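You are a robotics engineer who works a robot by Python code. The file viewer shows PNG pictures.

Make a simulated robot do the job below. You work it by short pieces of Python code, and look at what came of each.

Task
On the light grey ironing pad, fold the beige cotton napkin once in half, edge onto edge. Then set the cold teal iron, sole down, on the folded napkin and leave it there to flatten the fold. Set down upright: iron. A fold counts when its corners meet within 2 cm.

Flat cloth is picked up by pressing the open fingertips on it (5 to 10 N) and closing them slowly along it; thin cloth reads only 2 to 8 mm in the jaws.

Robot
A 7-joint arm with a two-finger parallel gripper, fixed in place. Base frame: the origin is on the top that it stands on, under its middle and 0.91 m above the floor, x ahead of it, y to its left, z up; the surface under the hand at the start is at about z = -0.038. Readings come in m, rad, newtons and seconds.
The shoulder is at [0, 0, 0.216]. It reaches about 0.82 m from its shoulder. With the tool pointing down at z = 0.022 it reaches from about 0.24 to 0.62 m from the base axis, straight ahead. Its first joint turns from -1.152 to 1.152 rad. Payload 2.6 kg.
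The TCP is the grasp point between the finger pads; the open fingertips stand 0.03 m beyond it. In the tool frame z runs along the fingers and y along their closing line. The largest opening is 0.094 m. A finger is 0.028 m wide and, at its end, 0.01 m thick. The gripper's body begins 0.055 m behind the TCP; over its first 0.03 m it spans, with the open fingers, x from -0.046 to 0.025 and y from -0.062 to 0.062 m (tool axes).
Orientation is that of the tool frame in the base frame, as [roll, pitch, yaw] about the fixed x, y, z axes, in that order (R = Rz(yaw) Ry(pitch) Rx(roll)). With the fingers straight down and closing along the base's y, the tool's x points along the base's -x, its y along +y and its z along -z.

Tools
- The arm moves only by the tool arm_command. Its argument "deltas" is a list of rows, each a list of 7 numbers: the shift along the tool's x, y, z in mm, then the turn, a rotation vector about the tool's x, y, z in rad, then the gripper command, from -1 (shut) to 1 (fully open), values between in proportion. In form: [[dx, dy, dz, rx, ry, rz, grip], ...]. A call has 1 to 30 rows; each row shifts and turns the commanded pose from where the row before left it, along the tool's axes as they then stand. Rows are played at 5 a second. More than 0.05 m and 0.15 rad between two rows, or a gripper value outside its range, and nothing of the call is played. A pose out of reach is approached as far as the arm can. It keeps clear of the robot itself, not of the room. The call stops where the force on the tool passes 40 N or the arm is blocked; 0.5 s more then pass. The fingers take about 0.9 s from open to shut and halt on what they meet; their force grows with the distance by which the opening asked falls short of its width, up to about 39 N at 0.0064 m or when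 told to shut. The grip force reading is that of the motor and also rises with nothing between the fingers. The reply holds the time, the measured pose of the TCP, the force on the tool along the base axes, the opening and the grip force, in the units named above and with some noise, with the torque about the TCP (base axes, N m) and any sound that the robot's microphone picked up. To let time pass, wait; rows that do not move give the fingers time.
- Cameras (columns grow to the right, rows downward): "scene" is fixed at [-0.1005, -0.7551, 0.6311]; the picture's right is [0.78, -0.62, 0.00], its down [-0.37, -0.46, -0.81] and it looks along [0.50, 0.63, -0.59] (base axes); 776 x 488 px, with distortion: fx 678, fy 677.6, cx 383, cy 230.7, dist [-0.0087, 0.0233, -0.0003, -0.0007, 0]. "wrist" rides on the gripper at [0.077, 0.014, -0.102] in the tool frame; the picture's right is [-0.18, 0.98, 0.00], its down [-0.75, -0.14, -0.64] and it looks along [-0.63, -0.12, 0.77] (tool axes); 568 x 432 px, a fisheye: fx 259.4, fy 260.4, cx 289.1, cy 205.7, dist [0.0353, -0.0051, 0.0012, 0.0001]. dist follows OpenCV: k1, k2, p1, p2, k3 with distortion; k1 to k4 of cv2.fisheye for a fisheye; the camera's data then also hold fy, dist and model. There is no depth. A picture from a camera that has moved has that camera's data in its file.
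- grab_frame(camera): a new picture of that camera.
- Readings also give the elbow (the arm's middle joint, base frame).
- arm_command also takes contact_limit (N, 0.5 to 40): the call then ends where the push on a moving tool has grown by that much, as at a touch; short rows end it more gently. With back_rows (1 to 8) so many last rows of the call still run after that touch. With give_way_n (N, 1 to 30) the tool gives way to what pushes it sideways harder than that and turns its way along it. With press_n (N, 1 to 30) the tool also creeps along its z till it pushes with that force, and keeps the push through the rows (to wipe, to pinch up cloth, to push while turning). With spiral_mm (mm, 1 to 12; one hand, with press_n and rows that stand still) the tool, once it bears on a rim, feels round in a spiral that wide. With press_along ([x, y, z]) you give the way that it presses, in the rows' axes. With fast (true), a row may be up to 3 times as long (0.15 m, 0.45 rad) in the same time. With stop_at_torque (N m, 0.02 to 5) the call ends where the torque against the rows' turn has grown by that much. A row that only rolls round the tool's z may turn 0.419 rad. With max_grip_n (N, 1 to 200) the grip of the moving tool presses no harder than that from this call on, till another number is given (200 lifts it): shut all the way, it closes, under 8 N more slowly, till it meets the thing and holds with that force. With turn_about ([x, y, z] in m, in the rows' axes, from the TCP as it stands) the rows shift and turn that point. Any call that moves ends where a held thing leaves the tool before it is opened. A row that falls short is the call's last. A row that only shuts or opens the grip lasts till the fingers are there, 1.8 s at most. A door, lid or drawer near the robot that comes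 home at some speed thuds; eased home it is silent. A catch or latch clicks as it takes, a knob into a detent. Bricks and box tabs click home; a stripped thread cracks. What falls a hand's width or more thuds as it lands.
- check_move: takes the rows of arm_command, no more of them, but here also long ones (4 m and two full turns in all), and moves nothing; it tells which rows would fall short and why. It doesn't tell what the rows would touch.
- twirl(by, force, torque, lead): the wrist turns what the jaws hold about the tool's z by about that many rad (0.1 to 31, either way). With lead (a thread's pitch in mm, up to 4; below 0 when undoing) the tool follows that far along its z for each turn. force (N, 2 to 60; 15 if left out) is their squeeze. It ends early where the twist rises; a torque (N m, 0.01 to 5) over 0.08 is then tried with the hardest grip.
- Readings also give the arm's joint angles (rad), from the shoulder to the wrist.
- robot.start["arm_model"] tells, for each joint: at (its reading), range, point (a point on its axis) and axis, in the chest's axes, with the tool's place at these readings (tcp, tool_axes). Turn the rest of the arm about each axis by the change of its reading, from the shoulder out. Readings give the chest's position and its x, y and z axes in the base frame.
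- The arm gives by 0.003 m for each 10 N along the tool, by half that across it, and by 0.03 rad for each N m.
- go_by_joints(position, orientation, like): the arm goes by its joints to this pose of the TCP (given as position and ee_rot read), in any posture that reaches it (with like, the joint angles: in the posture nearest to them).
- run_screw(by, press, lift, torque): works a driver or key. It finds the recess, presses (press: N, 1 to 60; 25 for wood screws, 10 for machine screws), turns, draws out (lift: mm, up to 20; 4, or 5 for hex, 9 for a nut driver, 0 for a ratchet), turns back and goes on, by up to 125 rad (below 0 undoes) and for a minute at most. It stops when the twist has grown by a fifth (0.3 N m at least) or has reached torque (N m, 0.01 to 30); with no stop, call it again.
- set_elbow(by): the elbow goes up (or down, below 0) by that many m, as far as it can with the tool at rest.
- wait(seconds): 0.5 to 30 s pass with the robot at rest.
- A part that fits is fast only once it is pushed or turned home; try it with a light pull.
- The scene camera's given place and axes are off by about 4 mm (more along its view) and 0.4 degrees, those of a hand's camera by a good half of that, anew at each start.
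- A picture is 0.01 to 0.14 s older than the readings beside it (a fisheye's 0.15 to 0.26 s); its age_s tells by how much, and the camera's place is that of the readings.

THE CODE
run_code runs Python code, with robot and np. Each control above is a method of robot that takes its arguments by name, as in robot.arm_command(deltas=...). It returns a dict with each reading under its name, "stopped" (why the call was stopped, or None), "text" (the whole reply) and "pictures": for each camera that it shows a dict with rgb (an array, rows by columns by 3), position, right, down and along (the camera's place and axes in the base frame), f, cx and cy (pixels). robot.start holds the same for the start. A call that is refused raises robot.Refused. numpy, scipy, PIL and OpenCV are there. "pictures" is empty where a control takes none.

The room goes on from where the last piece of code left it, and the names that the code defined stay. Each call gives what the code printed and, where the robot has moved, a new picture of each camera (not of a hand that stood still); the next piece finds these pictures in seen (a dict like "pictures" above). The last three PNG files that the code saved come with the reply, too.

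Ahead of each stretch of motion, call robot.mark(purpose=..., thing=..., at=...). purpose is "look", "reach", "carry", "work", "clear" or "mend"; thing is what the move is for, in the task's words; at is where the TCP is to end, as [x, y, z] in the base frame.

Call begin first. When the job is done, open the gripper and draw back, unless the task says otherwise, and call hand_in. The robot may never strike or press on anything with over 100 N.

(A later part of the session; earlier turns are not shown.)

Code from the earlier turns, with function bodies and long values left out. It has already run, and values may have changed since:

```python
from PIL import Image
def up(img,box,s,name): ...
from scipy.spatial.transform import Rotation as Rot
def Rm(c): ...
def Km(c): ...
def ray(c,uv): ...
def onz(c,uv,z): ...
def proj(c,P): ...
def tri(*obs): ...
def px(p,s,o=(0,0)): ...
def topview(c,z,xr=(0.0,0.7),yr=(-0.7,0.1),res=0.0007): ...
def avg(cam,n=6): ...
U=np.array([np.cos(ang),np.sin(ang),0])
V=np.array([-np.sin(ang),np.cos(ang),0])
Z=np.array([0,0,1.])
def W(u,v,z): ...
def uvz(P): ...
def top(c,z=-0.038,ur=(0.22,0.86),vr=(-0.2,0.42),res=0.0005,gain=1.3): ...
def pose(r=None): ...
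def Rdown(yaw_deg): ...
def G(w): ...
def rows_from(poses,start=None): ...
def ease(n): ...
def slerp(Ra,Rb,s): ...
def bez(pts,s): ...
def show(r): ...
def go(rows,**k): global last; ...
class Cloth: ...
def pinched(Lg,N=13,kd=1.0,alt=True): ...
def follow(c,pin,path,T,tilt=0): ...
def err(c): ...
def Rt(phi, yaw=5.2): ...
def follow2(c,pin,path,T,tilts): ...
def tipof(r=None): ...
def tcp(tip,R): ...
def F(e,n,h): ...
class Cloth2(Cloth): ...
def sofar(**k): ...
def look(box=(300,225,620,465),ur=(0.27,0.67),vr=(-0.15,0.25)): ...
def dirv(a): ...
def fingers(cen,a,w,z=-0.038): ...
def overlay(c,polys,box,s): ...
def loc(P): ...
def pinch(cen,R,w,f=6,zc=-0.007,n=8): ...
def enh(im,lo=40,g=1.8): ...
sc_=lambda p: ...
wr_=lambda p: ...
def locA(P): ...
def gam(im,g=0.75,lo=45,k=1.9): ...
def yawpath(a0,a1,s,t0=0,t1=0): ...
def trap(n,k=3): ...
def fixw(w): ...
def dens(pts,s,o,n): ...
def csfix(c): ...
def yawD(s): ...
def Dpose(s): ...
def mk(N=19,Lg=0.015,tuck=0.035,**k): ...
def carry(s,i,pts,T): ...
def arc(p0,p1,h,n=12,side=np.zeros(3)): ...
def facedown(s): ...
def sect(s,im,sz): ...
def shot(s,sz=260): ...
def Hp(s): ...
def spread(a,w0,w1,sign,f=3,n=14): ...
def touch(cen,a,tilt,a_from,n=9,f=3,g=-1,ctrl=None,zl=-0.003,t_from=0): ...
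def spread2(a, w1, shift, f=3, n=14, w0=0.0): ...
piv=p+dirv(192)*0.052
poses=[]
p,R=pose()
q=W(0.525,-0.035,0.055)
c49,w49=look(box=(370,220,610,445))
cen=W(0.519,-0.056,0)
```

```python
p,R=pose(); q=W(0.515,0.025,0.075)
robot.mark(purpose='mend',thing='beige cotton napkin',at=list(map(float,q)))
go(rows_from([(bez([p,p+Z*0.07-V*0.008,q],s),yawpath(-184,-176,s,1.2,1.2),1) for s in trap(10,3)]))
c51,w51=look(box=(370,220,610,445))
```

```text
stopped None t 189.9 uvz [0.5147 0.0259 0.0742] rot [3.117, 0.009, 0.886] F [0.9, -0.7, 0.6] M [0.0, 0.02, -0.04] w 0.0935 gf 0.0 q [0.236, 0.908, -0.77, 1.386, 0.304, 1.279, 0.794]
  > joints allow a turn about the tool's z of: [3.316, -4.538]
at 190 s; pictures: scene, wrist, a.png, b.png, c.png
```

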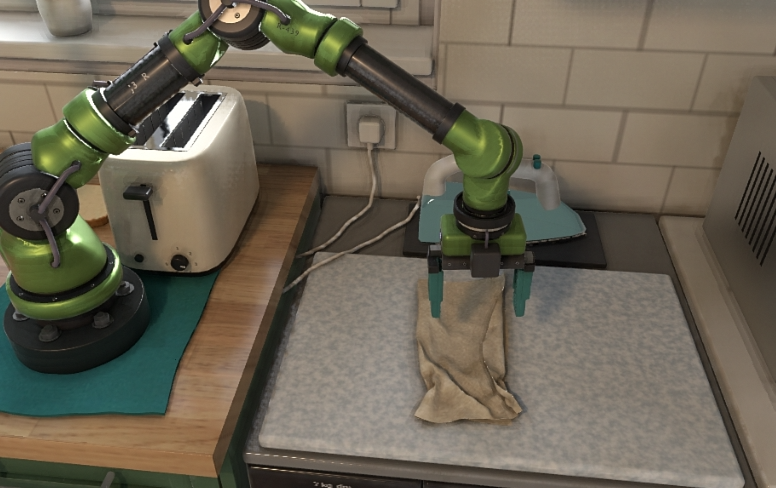

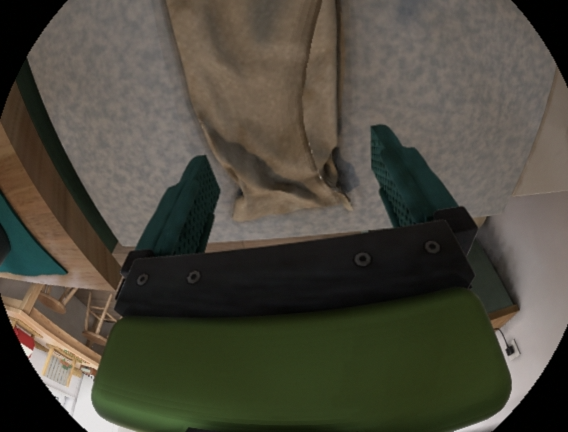

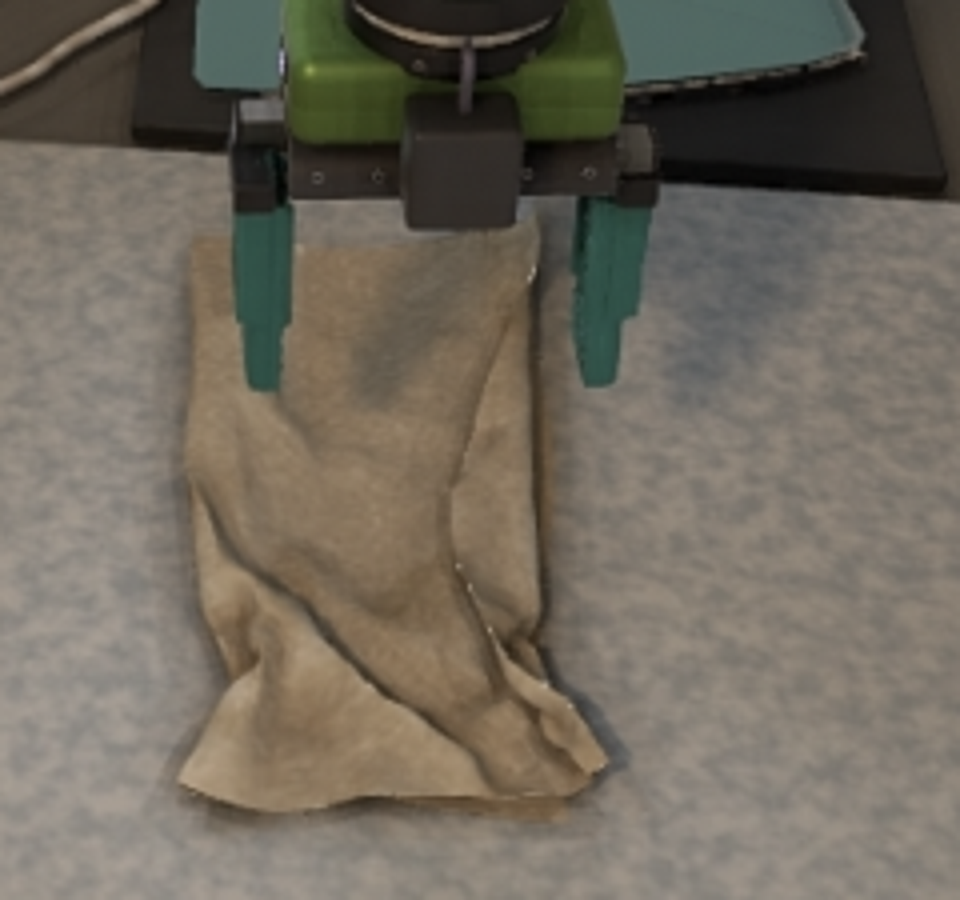

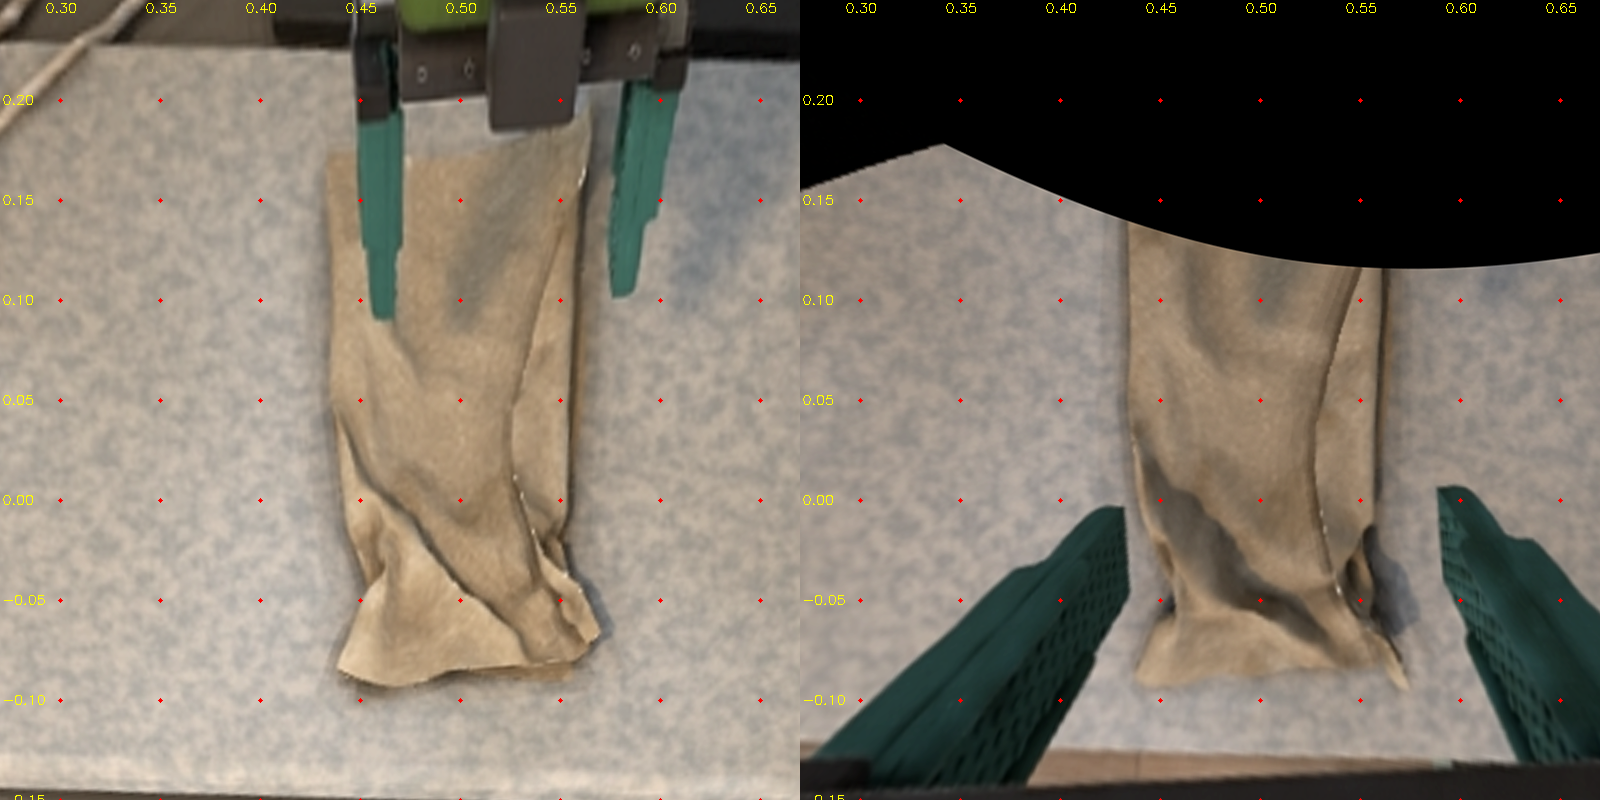

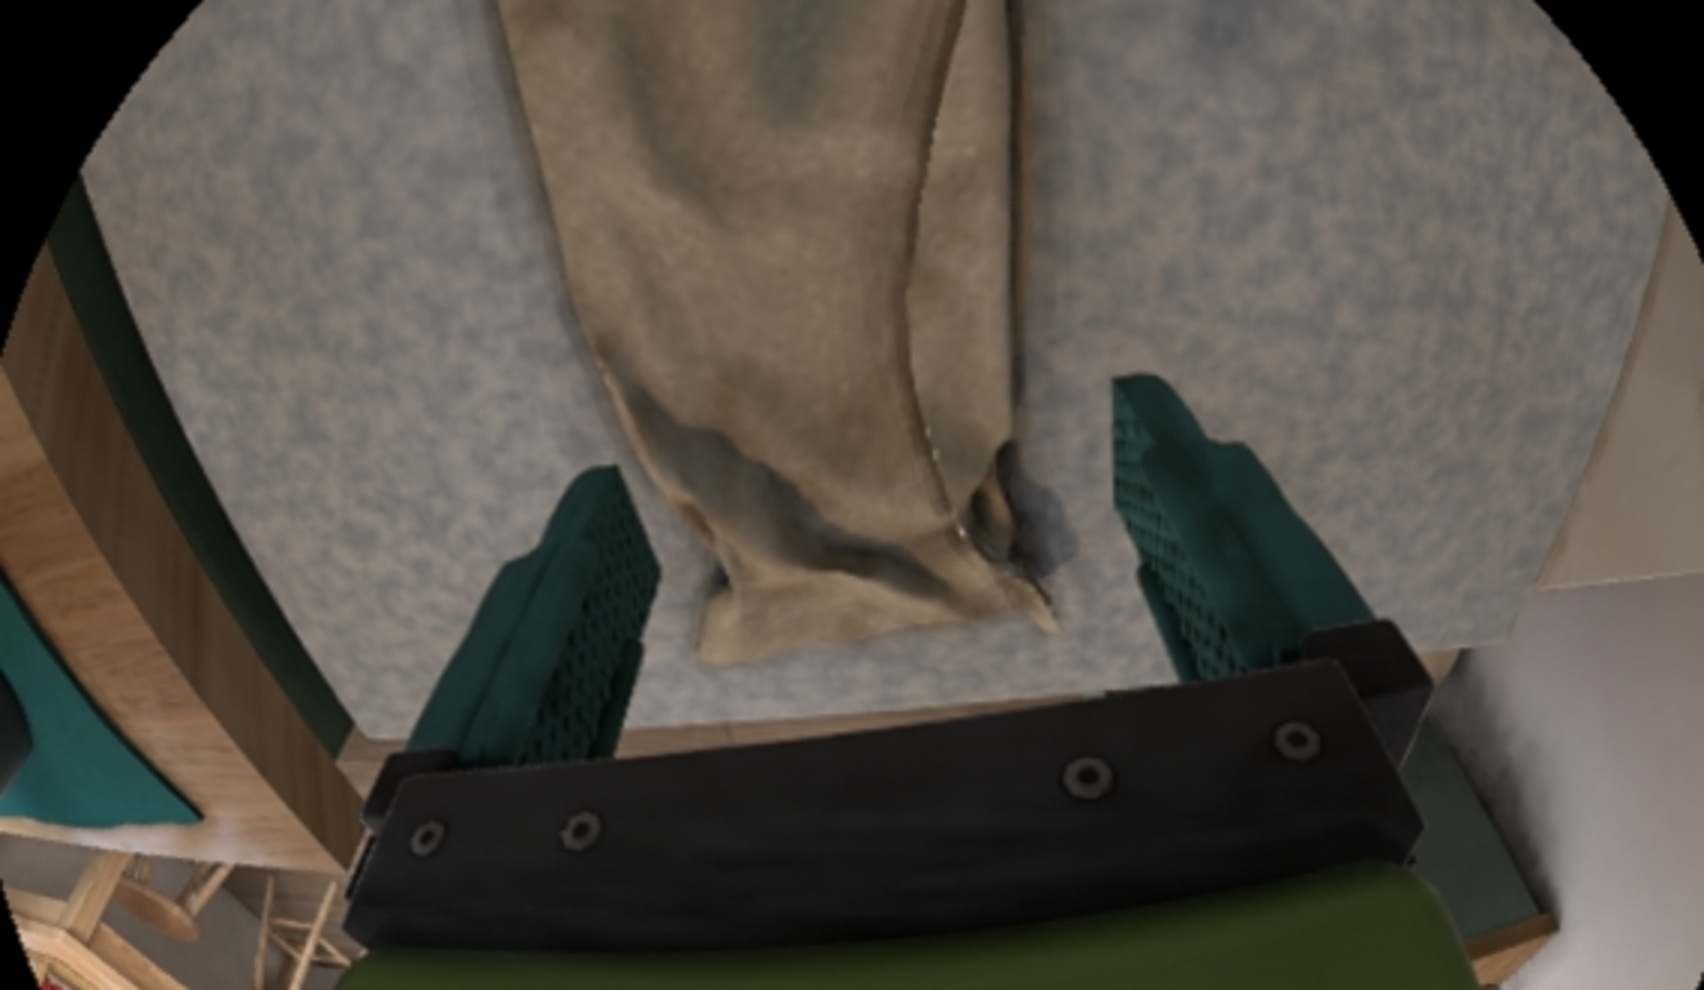

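```python
cen=W(0.514,0.018,0)
touch(cen,-184,1.2,-176,n=7,t_from=1.2)
spread2(-4,0.082,U*-0.007+V*-0.002,n=12)
p,R=pose(); q=W(0.54,-0.03,0.06)
robot.mark(purpose='mend',thing='beige cotton napkin',at=list(map(float,q)))
go(rows_from([(bez([p,p+Z*0.06,q],s),yawpath(-184,-190,s,1.2,1.2),1) for s in trap(8,3)]))
c52,w52=look(box=(370,220,610,445))
```

```text
stopped None t 192.0 uvz [ 0.5134  0.0159 -0.0052] rot [3.124, -0.001, 0.758] F [-0.5, 0.9, -0.7] M [0.05, 0.0, -0.01] w 0.0002 gf 30.4 q [0.281, 1.056, -0.721, 1.395, 0.468, 1.131, 0.888]
  > joints allow a turn about the tool's z of: [2.618, -4.712]
stopped None t 193.3 uvz [ 0.5143  0.0164 -0.0067] rot [3.122, 0.0, 0.76] F [0.3, -0.3, 2.4] M [-0.02, -0.02, 0.01] w 0.0002 gf 30.3 q [0.281, 1.056, -0.721, 1.396, 0.469, 1.126, 0.888]
  > mean force: [-0.67, -0.04, 2.48]
  > joints allow a turn about the tool's z of: [2.618, -4.712]
stopped None t 196.4 uvz [ 0.5466  0.013  -0.0061] rot [3.127, -0.001, 0.754] F [-0.6, 0.6, 2.6] M [0.09, 0.13, 0.0] w 0.0815 gf 1.0 q [0.346, 1.141, -0.723, 1.196, 0.419, 1.237, 0.918]
  > joints allow a turn about the tool's z of: [2.443, -4.538]
stopped None t 198.3 uvz [ 0.5393 -0.0294  0.0601] rot [3.114, -0.002, 0.643] F [-0.5, 0.2, 0.8] M [0.02, -0.01, -0.02] w 0.0934 gf 0.1 q [0.384, 1.014, -0.785, 1.237, 0.344, 1.346, 0.916]
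  > joints allow a turn about the tool's z of: [2.967, -4.538]
at 198 s; pictures: scene, wrist, a.png, b.png, c.png
```

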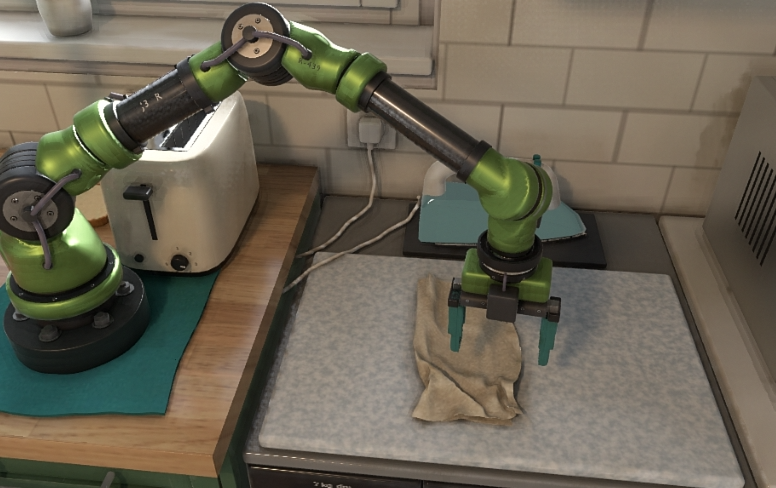

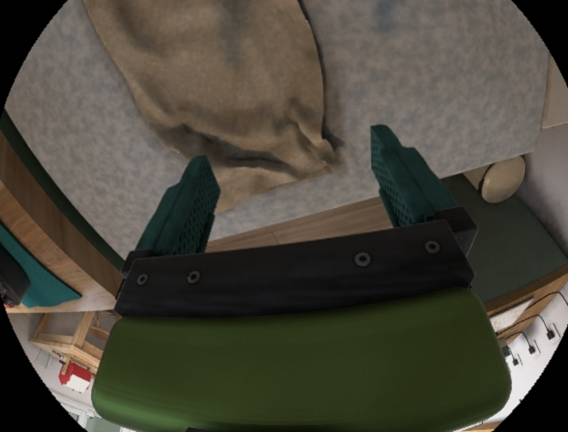

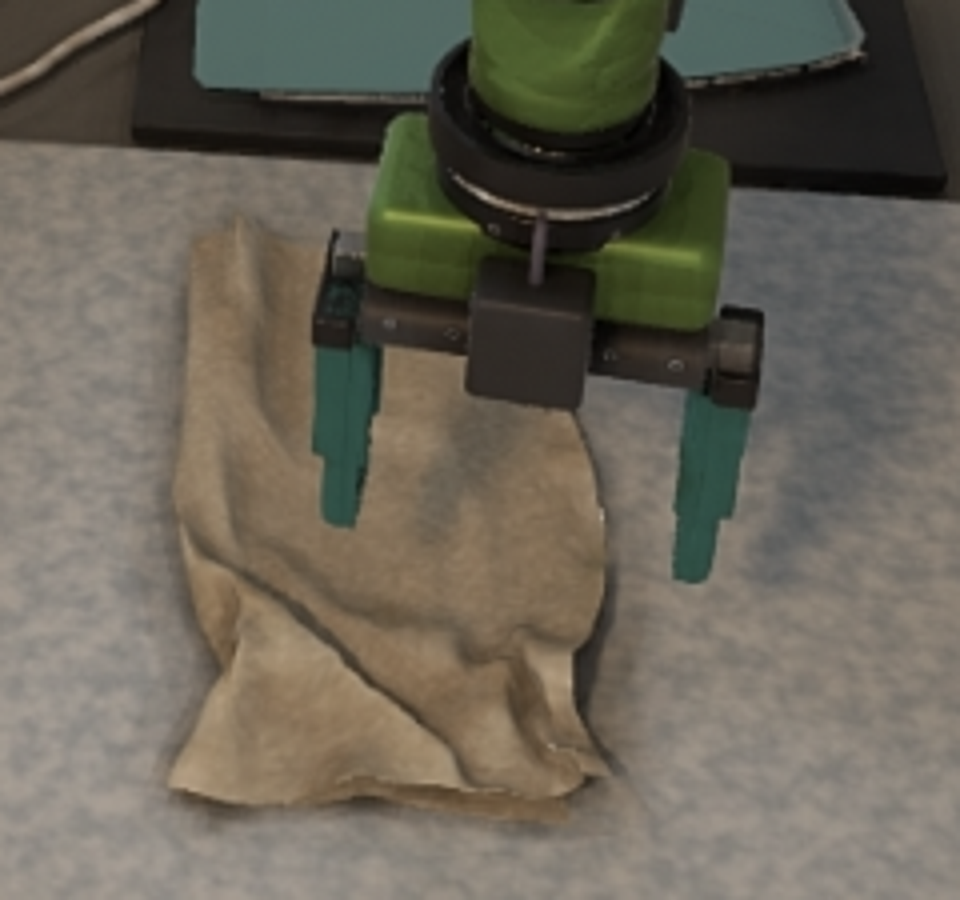

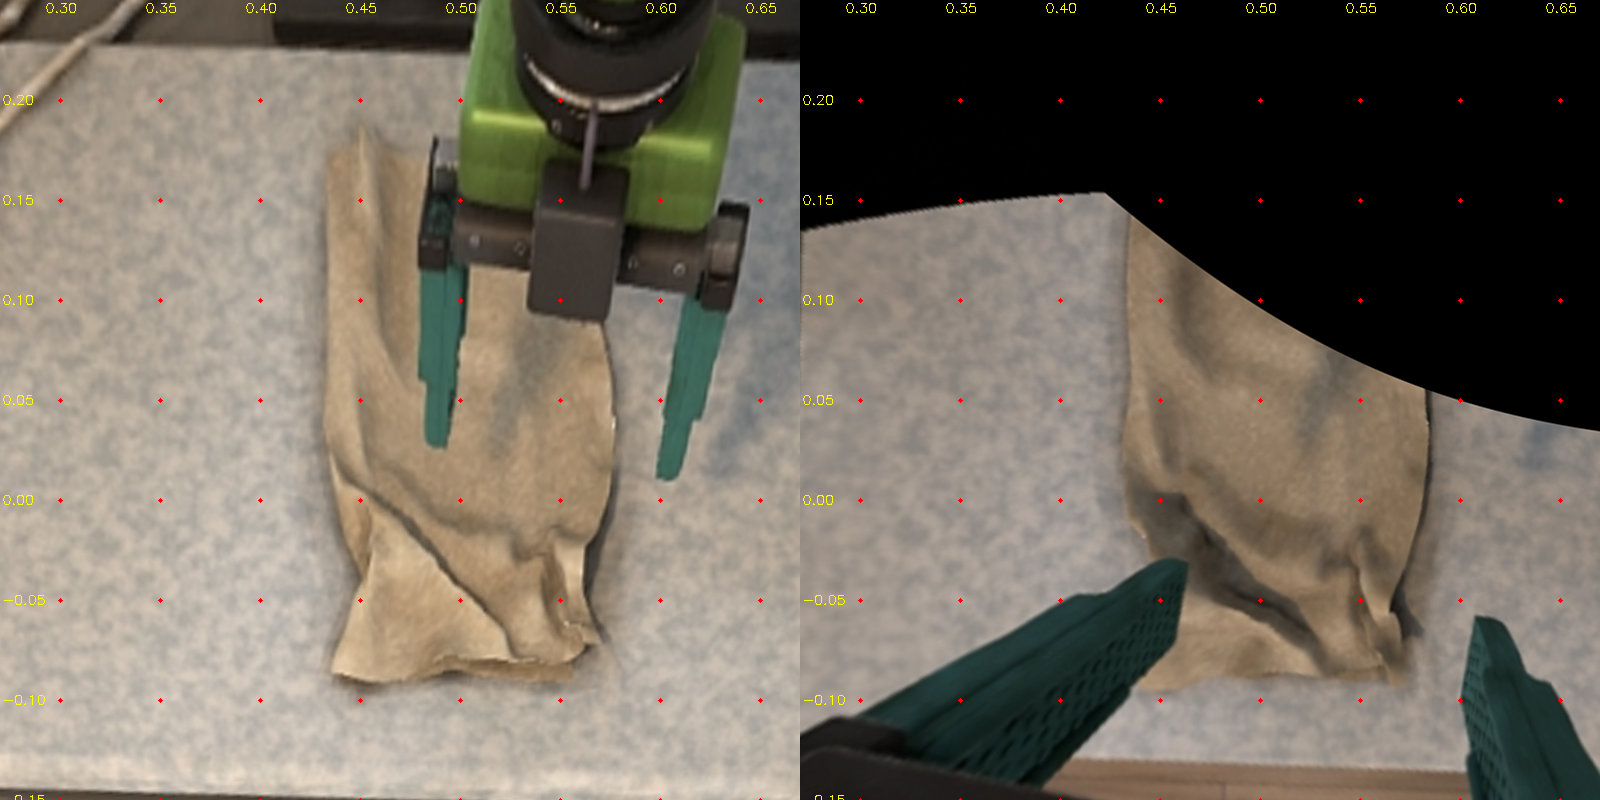

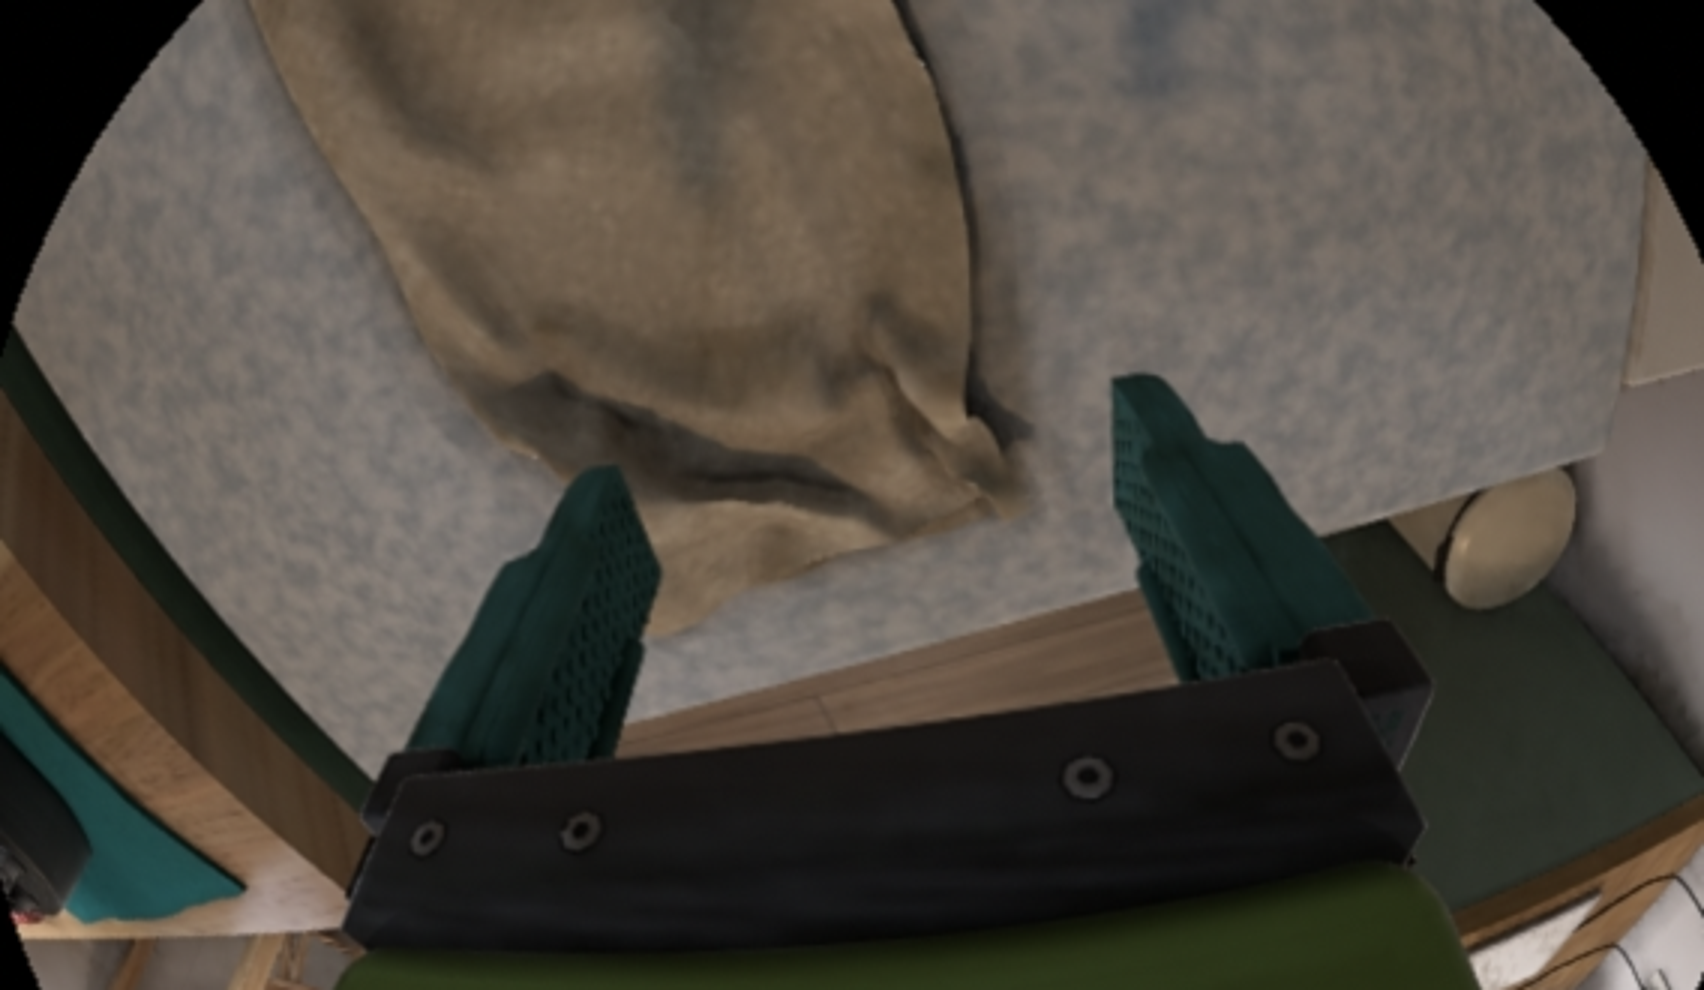

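```python
print(uvz(pose()[0]))
c52=avg('scene',16); w52=avg('wrist',12)
up(gam(c52['rgb']),(480,375,535,435),18,'a.png'); up(gam(w52['rgb'],lo=35,k=2.2),(280,105,360,185),13,'b.png'); up(gam(c52['rgb']),(405,345,535,435),10,'c.png')
```

```text
[ 0.5393 -0.0294  0.0601]
at 198 s; pictures: a.png, b.png, c.png
```

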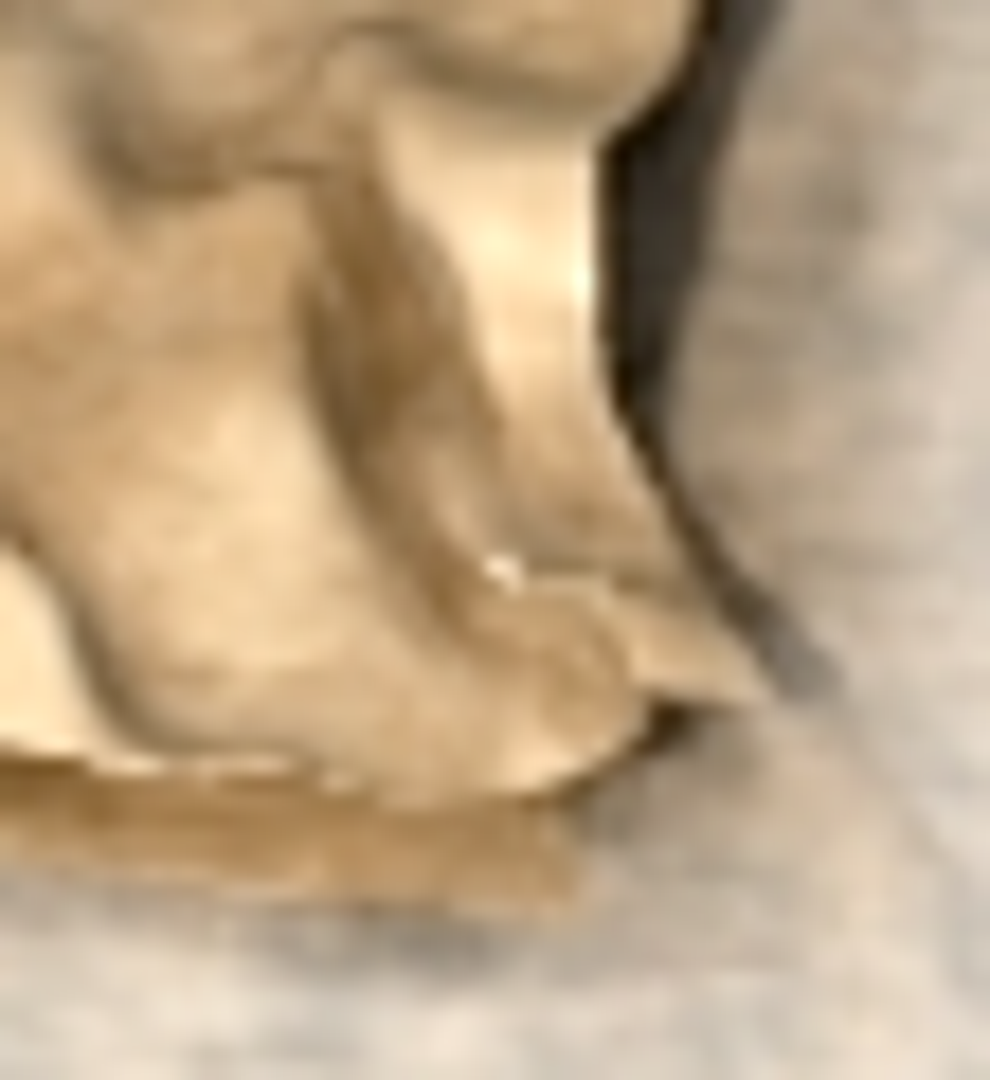

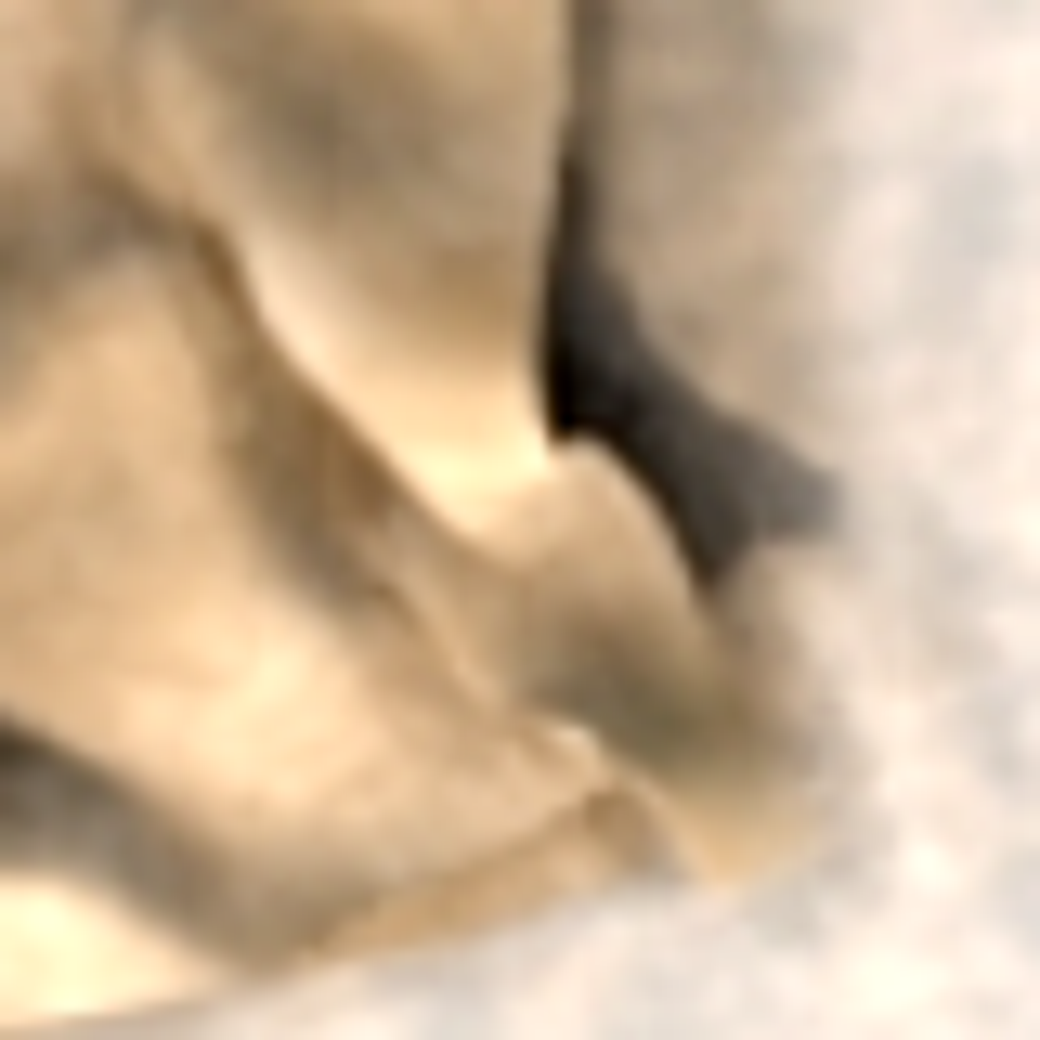

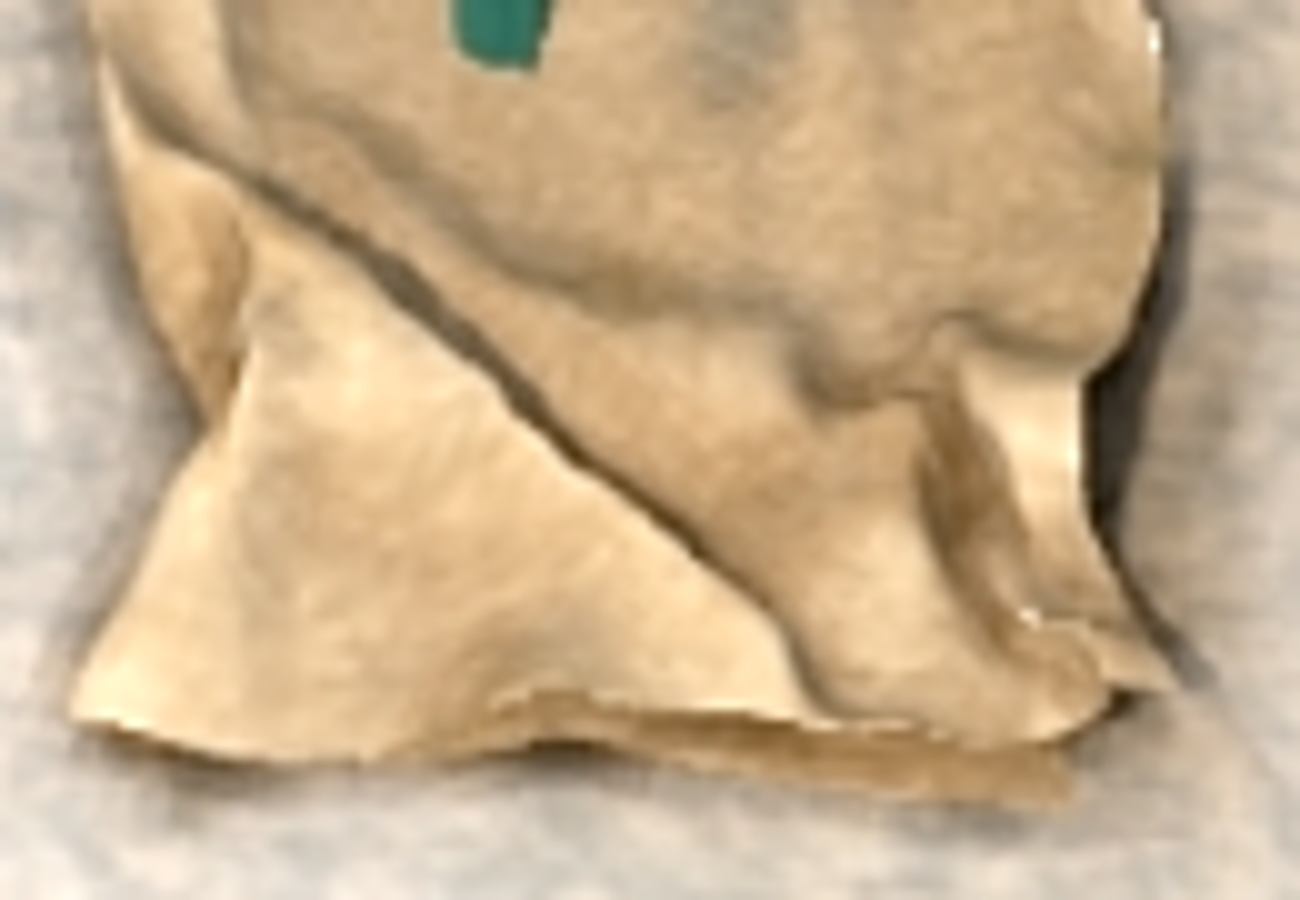

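```python
wf=fixw(w52); cs=csfix(c52)
for nm,s_,w_ in [('Dtip a',(765,700),(820,825)),('Dtip b',(765,700),(720,885)),('C',(575,905),(650,880))]:
    P,e_=tri((cs,px(s_,18,(480,375))),(wf,px(w_,13,(280,105)))); print(nm,uvz(P)+[0,0,0.038],e_)
cen=W(0.461,-0.079,0)
touch(cen,-190,0.6,-190,n=9,t_from=1.2)
p,R=pose(); q=p+U*-0.025+V*-0.019
robot.mark(purpose='mend',thing='beige cotton napkin',at=list(map(float,q)))
go(rows_from([(p+(q-p)*s,R,-1) for s in trap(9,3)]),press_n=3)
p,R=pose(); q=W(0.505,-0.06,0.05)
robot.mark(purpose='mend',thing='beige cotton napkin',at=list(map(float,q)))
go(rows_from([(bez([p,p+Z*0.055,q],s),yawpath(-190,-192,s,0.6,1.2),-1) for s in trap(8,3)]))
c53,w53=look(box=(370,220,610,445))
```

```text
Dtip a [ 0.5713 -0.0814  0.0161] [0.0004 0.0004]
Dtip b [ 0.5674 -0.0828  0.0181] [0.0032 0.0032]
C [ 0.5594 -0.0896  0.0041] [0.0002 0.0002]
stopped None t 200.8 uvz [ 0.4618 -0.0801 -0.0023] rot [3.132, 0.0, 0.645] F [0.6, -0.4, -0.3] M [0.03, 0.01, 0.04] w 0.0001 gf 29.8 q [0.421, 0.951, -0.728, 1.621, 0.513, 1.021, 0.761]
  > joints allow a turn about the tool's z of: [3.142, -4.538]
stopped None t 201.8 uvz [ 0.4617 -0.08   -0.0063] rot [3.132, 0.0, 0.645] F [-0.7, 0.4, 5.0] M [0.06, 0.04, -0.02] w 0.0001 gf 30.1 q [0.422, 0.958, -0.724, 1.621, 0.52, 1.012, 0.761]
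  > mean force: [0.1, 0.17, 0.55]
  > joints allow a turn about the tool's z of: [3.142, -4.538]
stopped None t 204.0 uvz [ 0.4382 -0.0992 -0.0067] rot [3.13, -0.003, 0.645] F [1.9, -1.0, 4.1] M [0.01, -0.03, 0.01] w 0.0001 gf 29.9 q [0.454, 0.913, -0.719, 1.716, 0.545, 0.955, 0.695]
  > joints allow a turn about the tool's z of: [3.316, -4.363]
stopped None t 206.0 uvz [ 0.5057 -0.0604  0.0489] rot [3.124, 0.001, 0.611] F [0.2, 0.3, 0.9] M [-0.01, -0.01, 0.0] w 0.0001 gf 29.9 q [0.391, 0.948, -0.78, 1.424, 0.377, 1.23, 0.876]
  > joints allow a turn about the tool's z of: [3.142, -4.538]
at 206 s; pictures: scene, wrist, a.png, b.png, c.png
```

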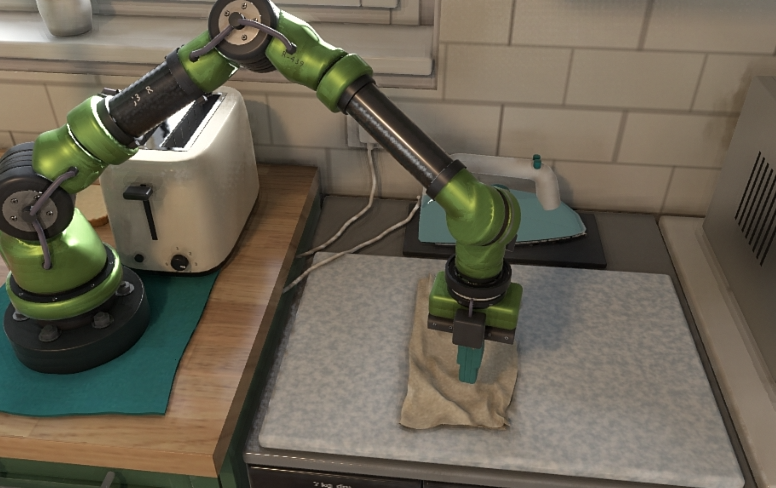

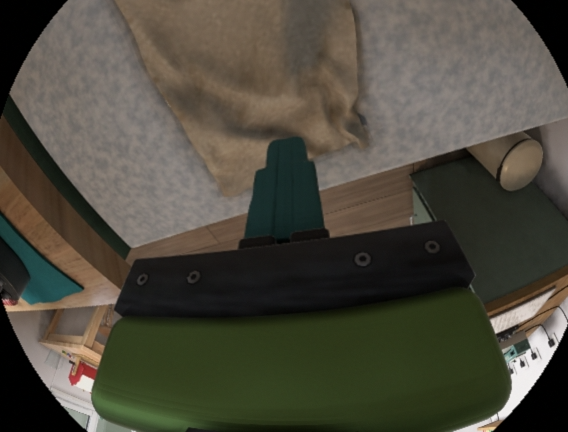

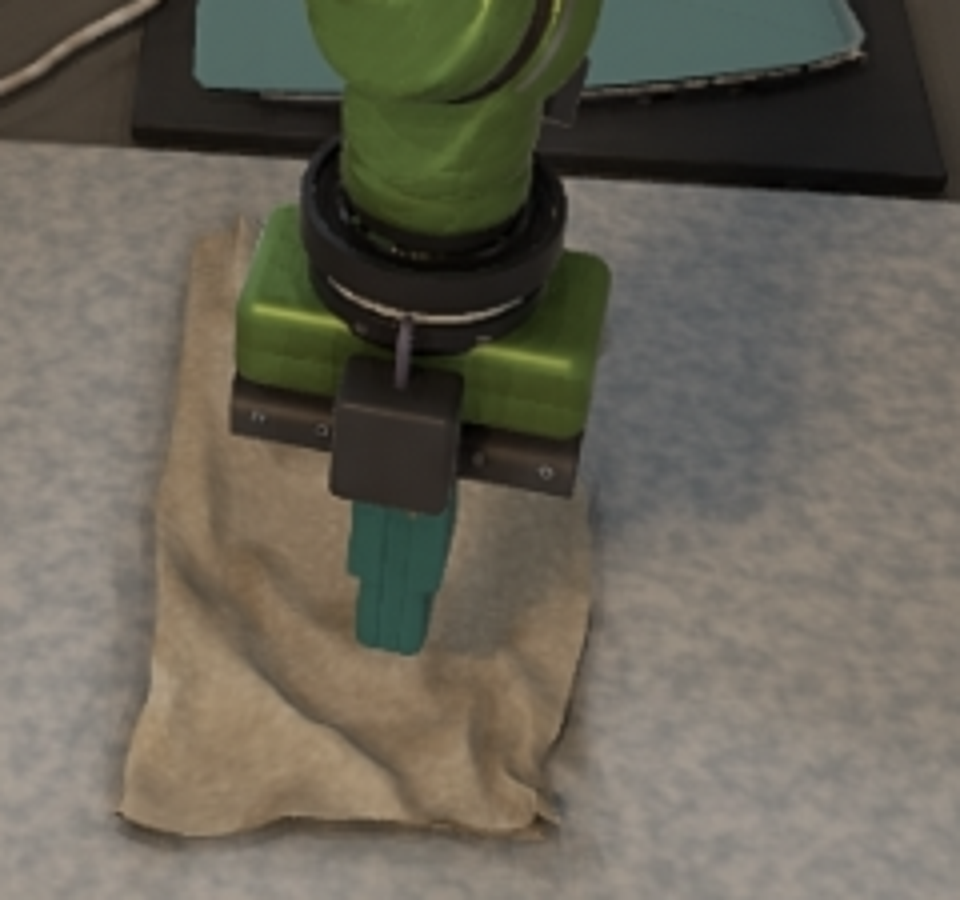

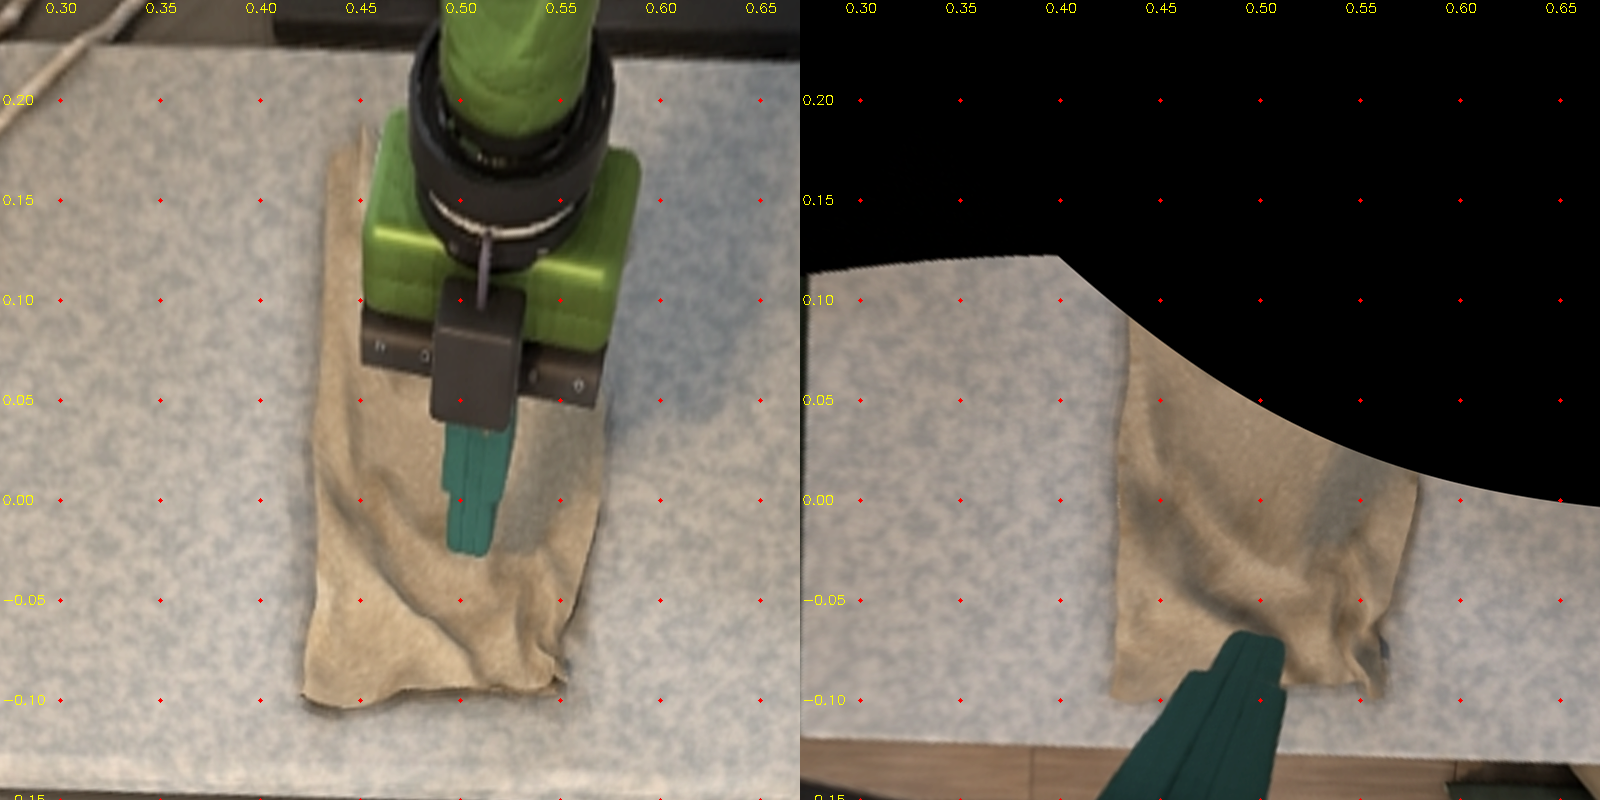

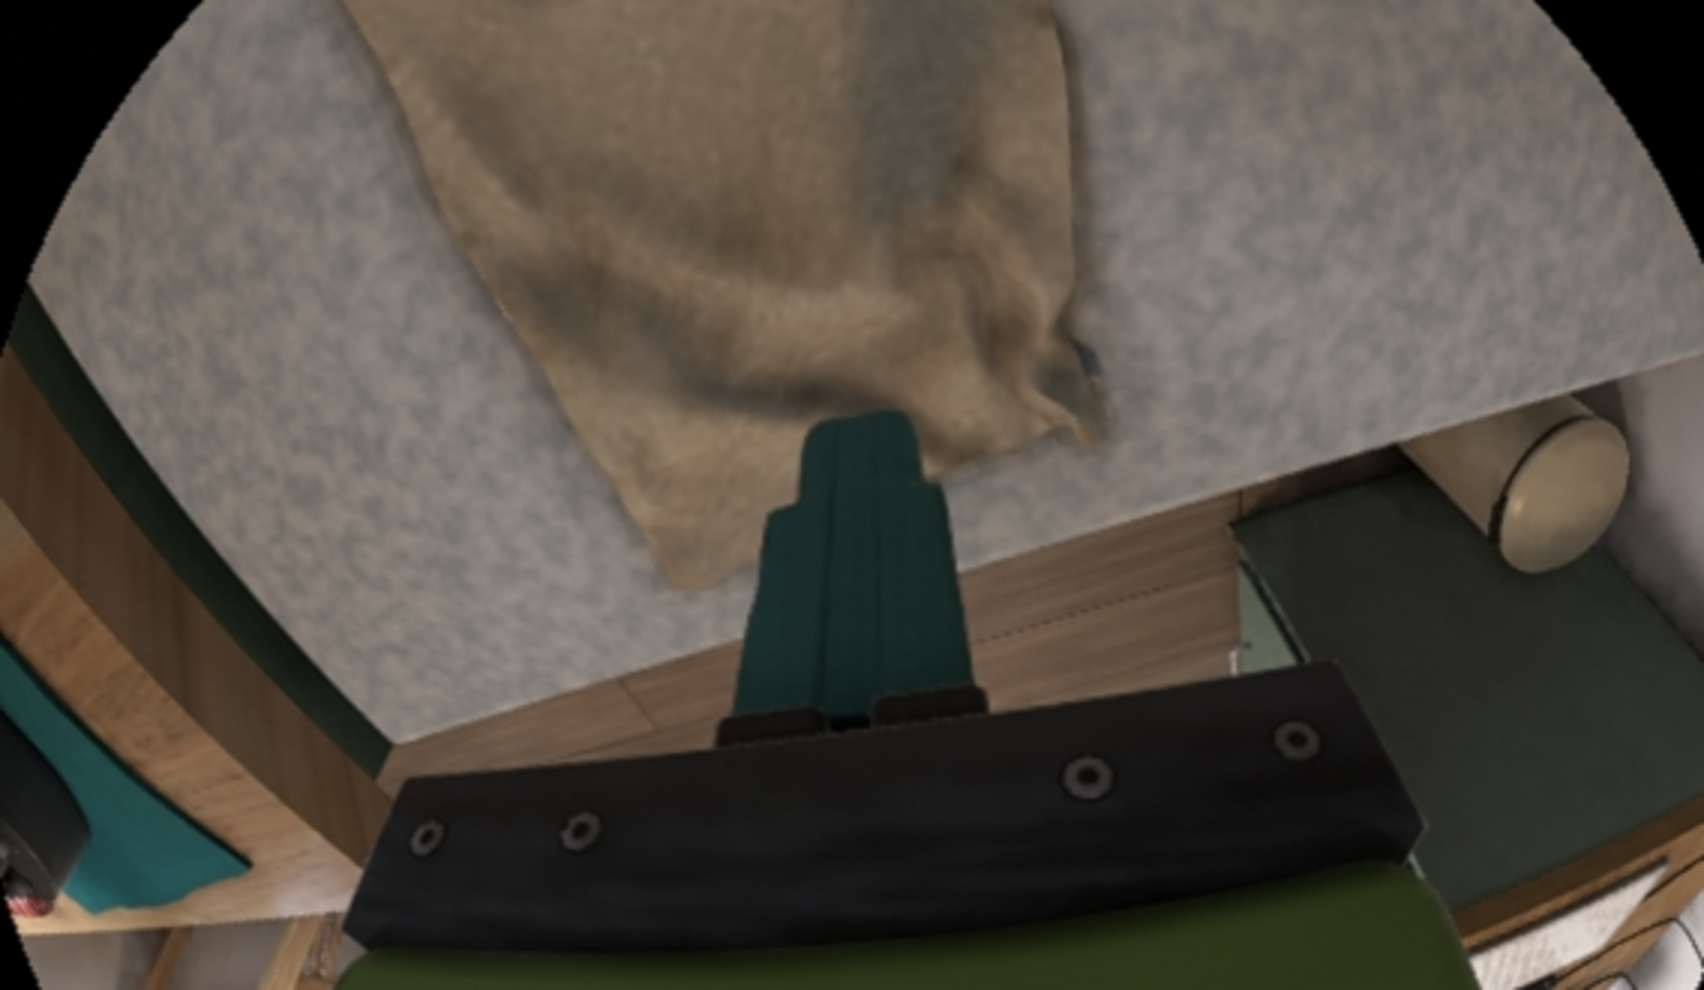

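```python
c53=avg('scene',16); w53=avg('wrist',12)
up(gam(c53['rgb']),(475,385,525,440),20,'a.png'); up(gam(w53['rgb'],lo=35,k=2.2),(320,95,385,165),15,'b.png')
```

```text
at 206 s; pictures: a.png, b.png
```

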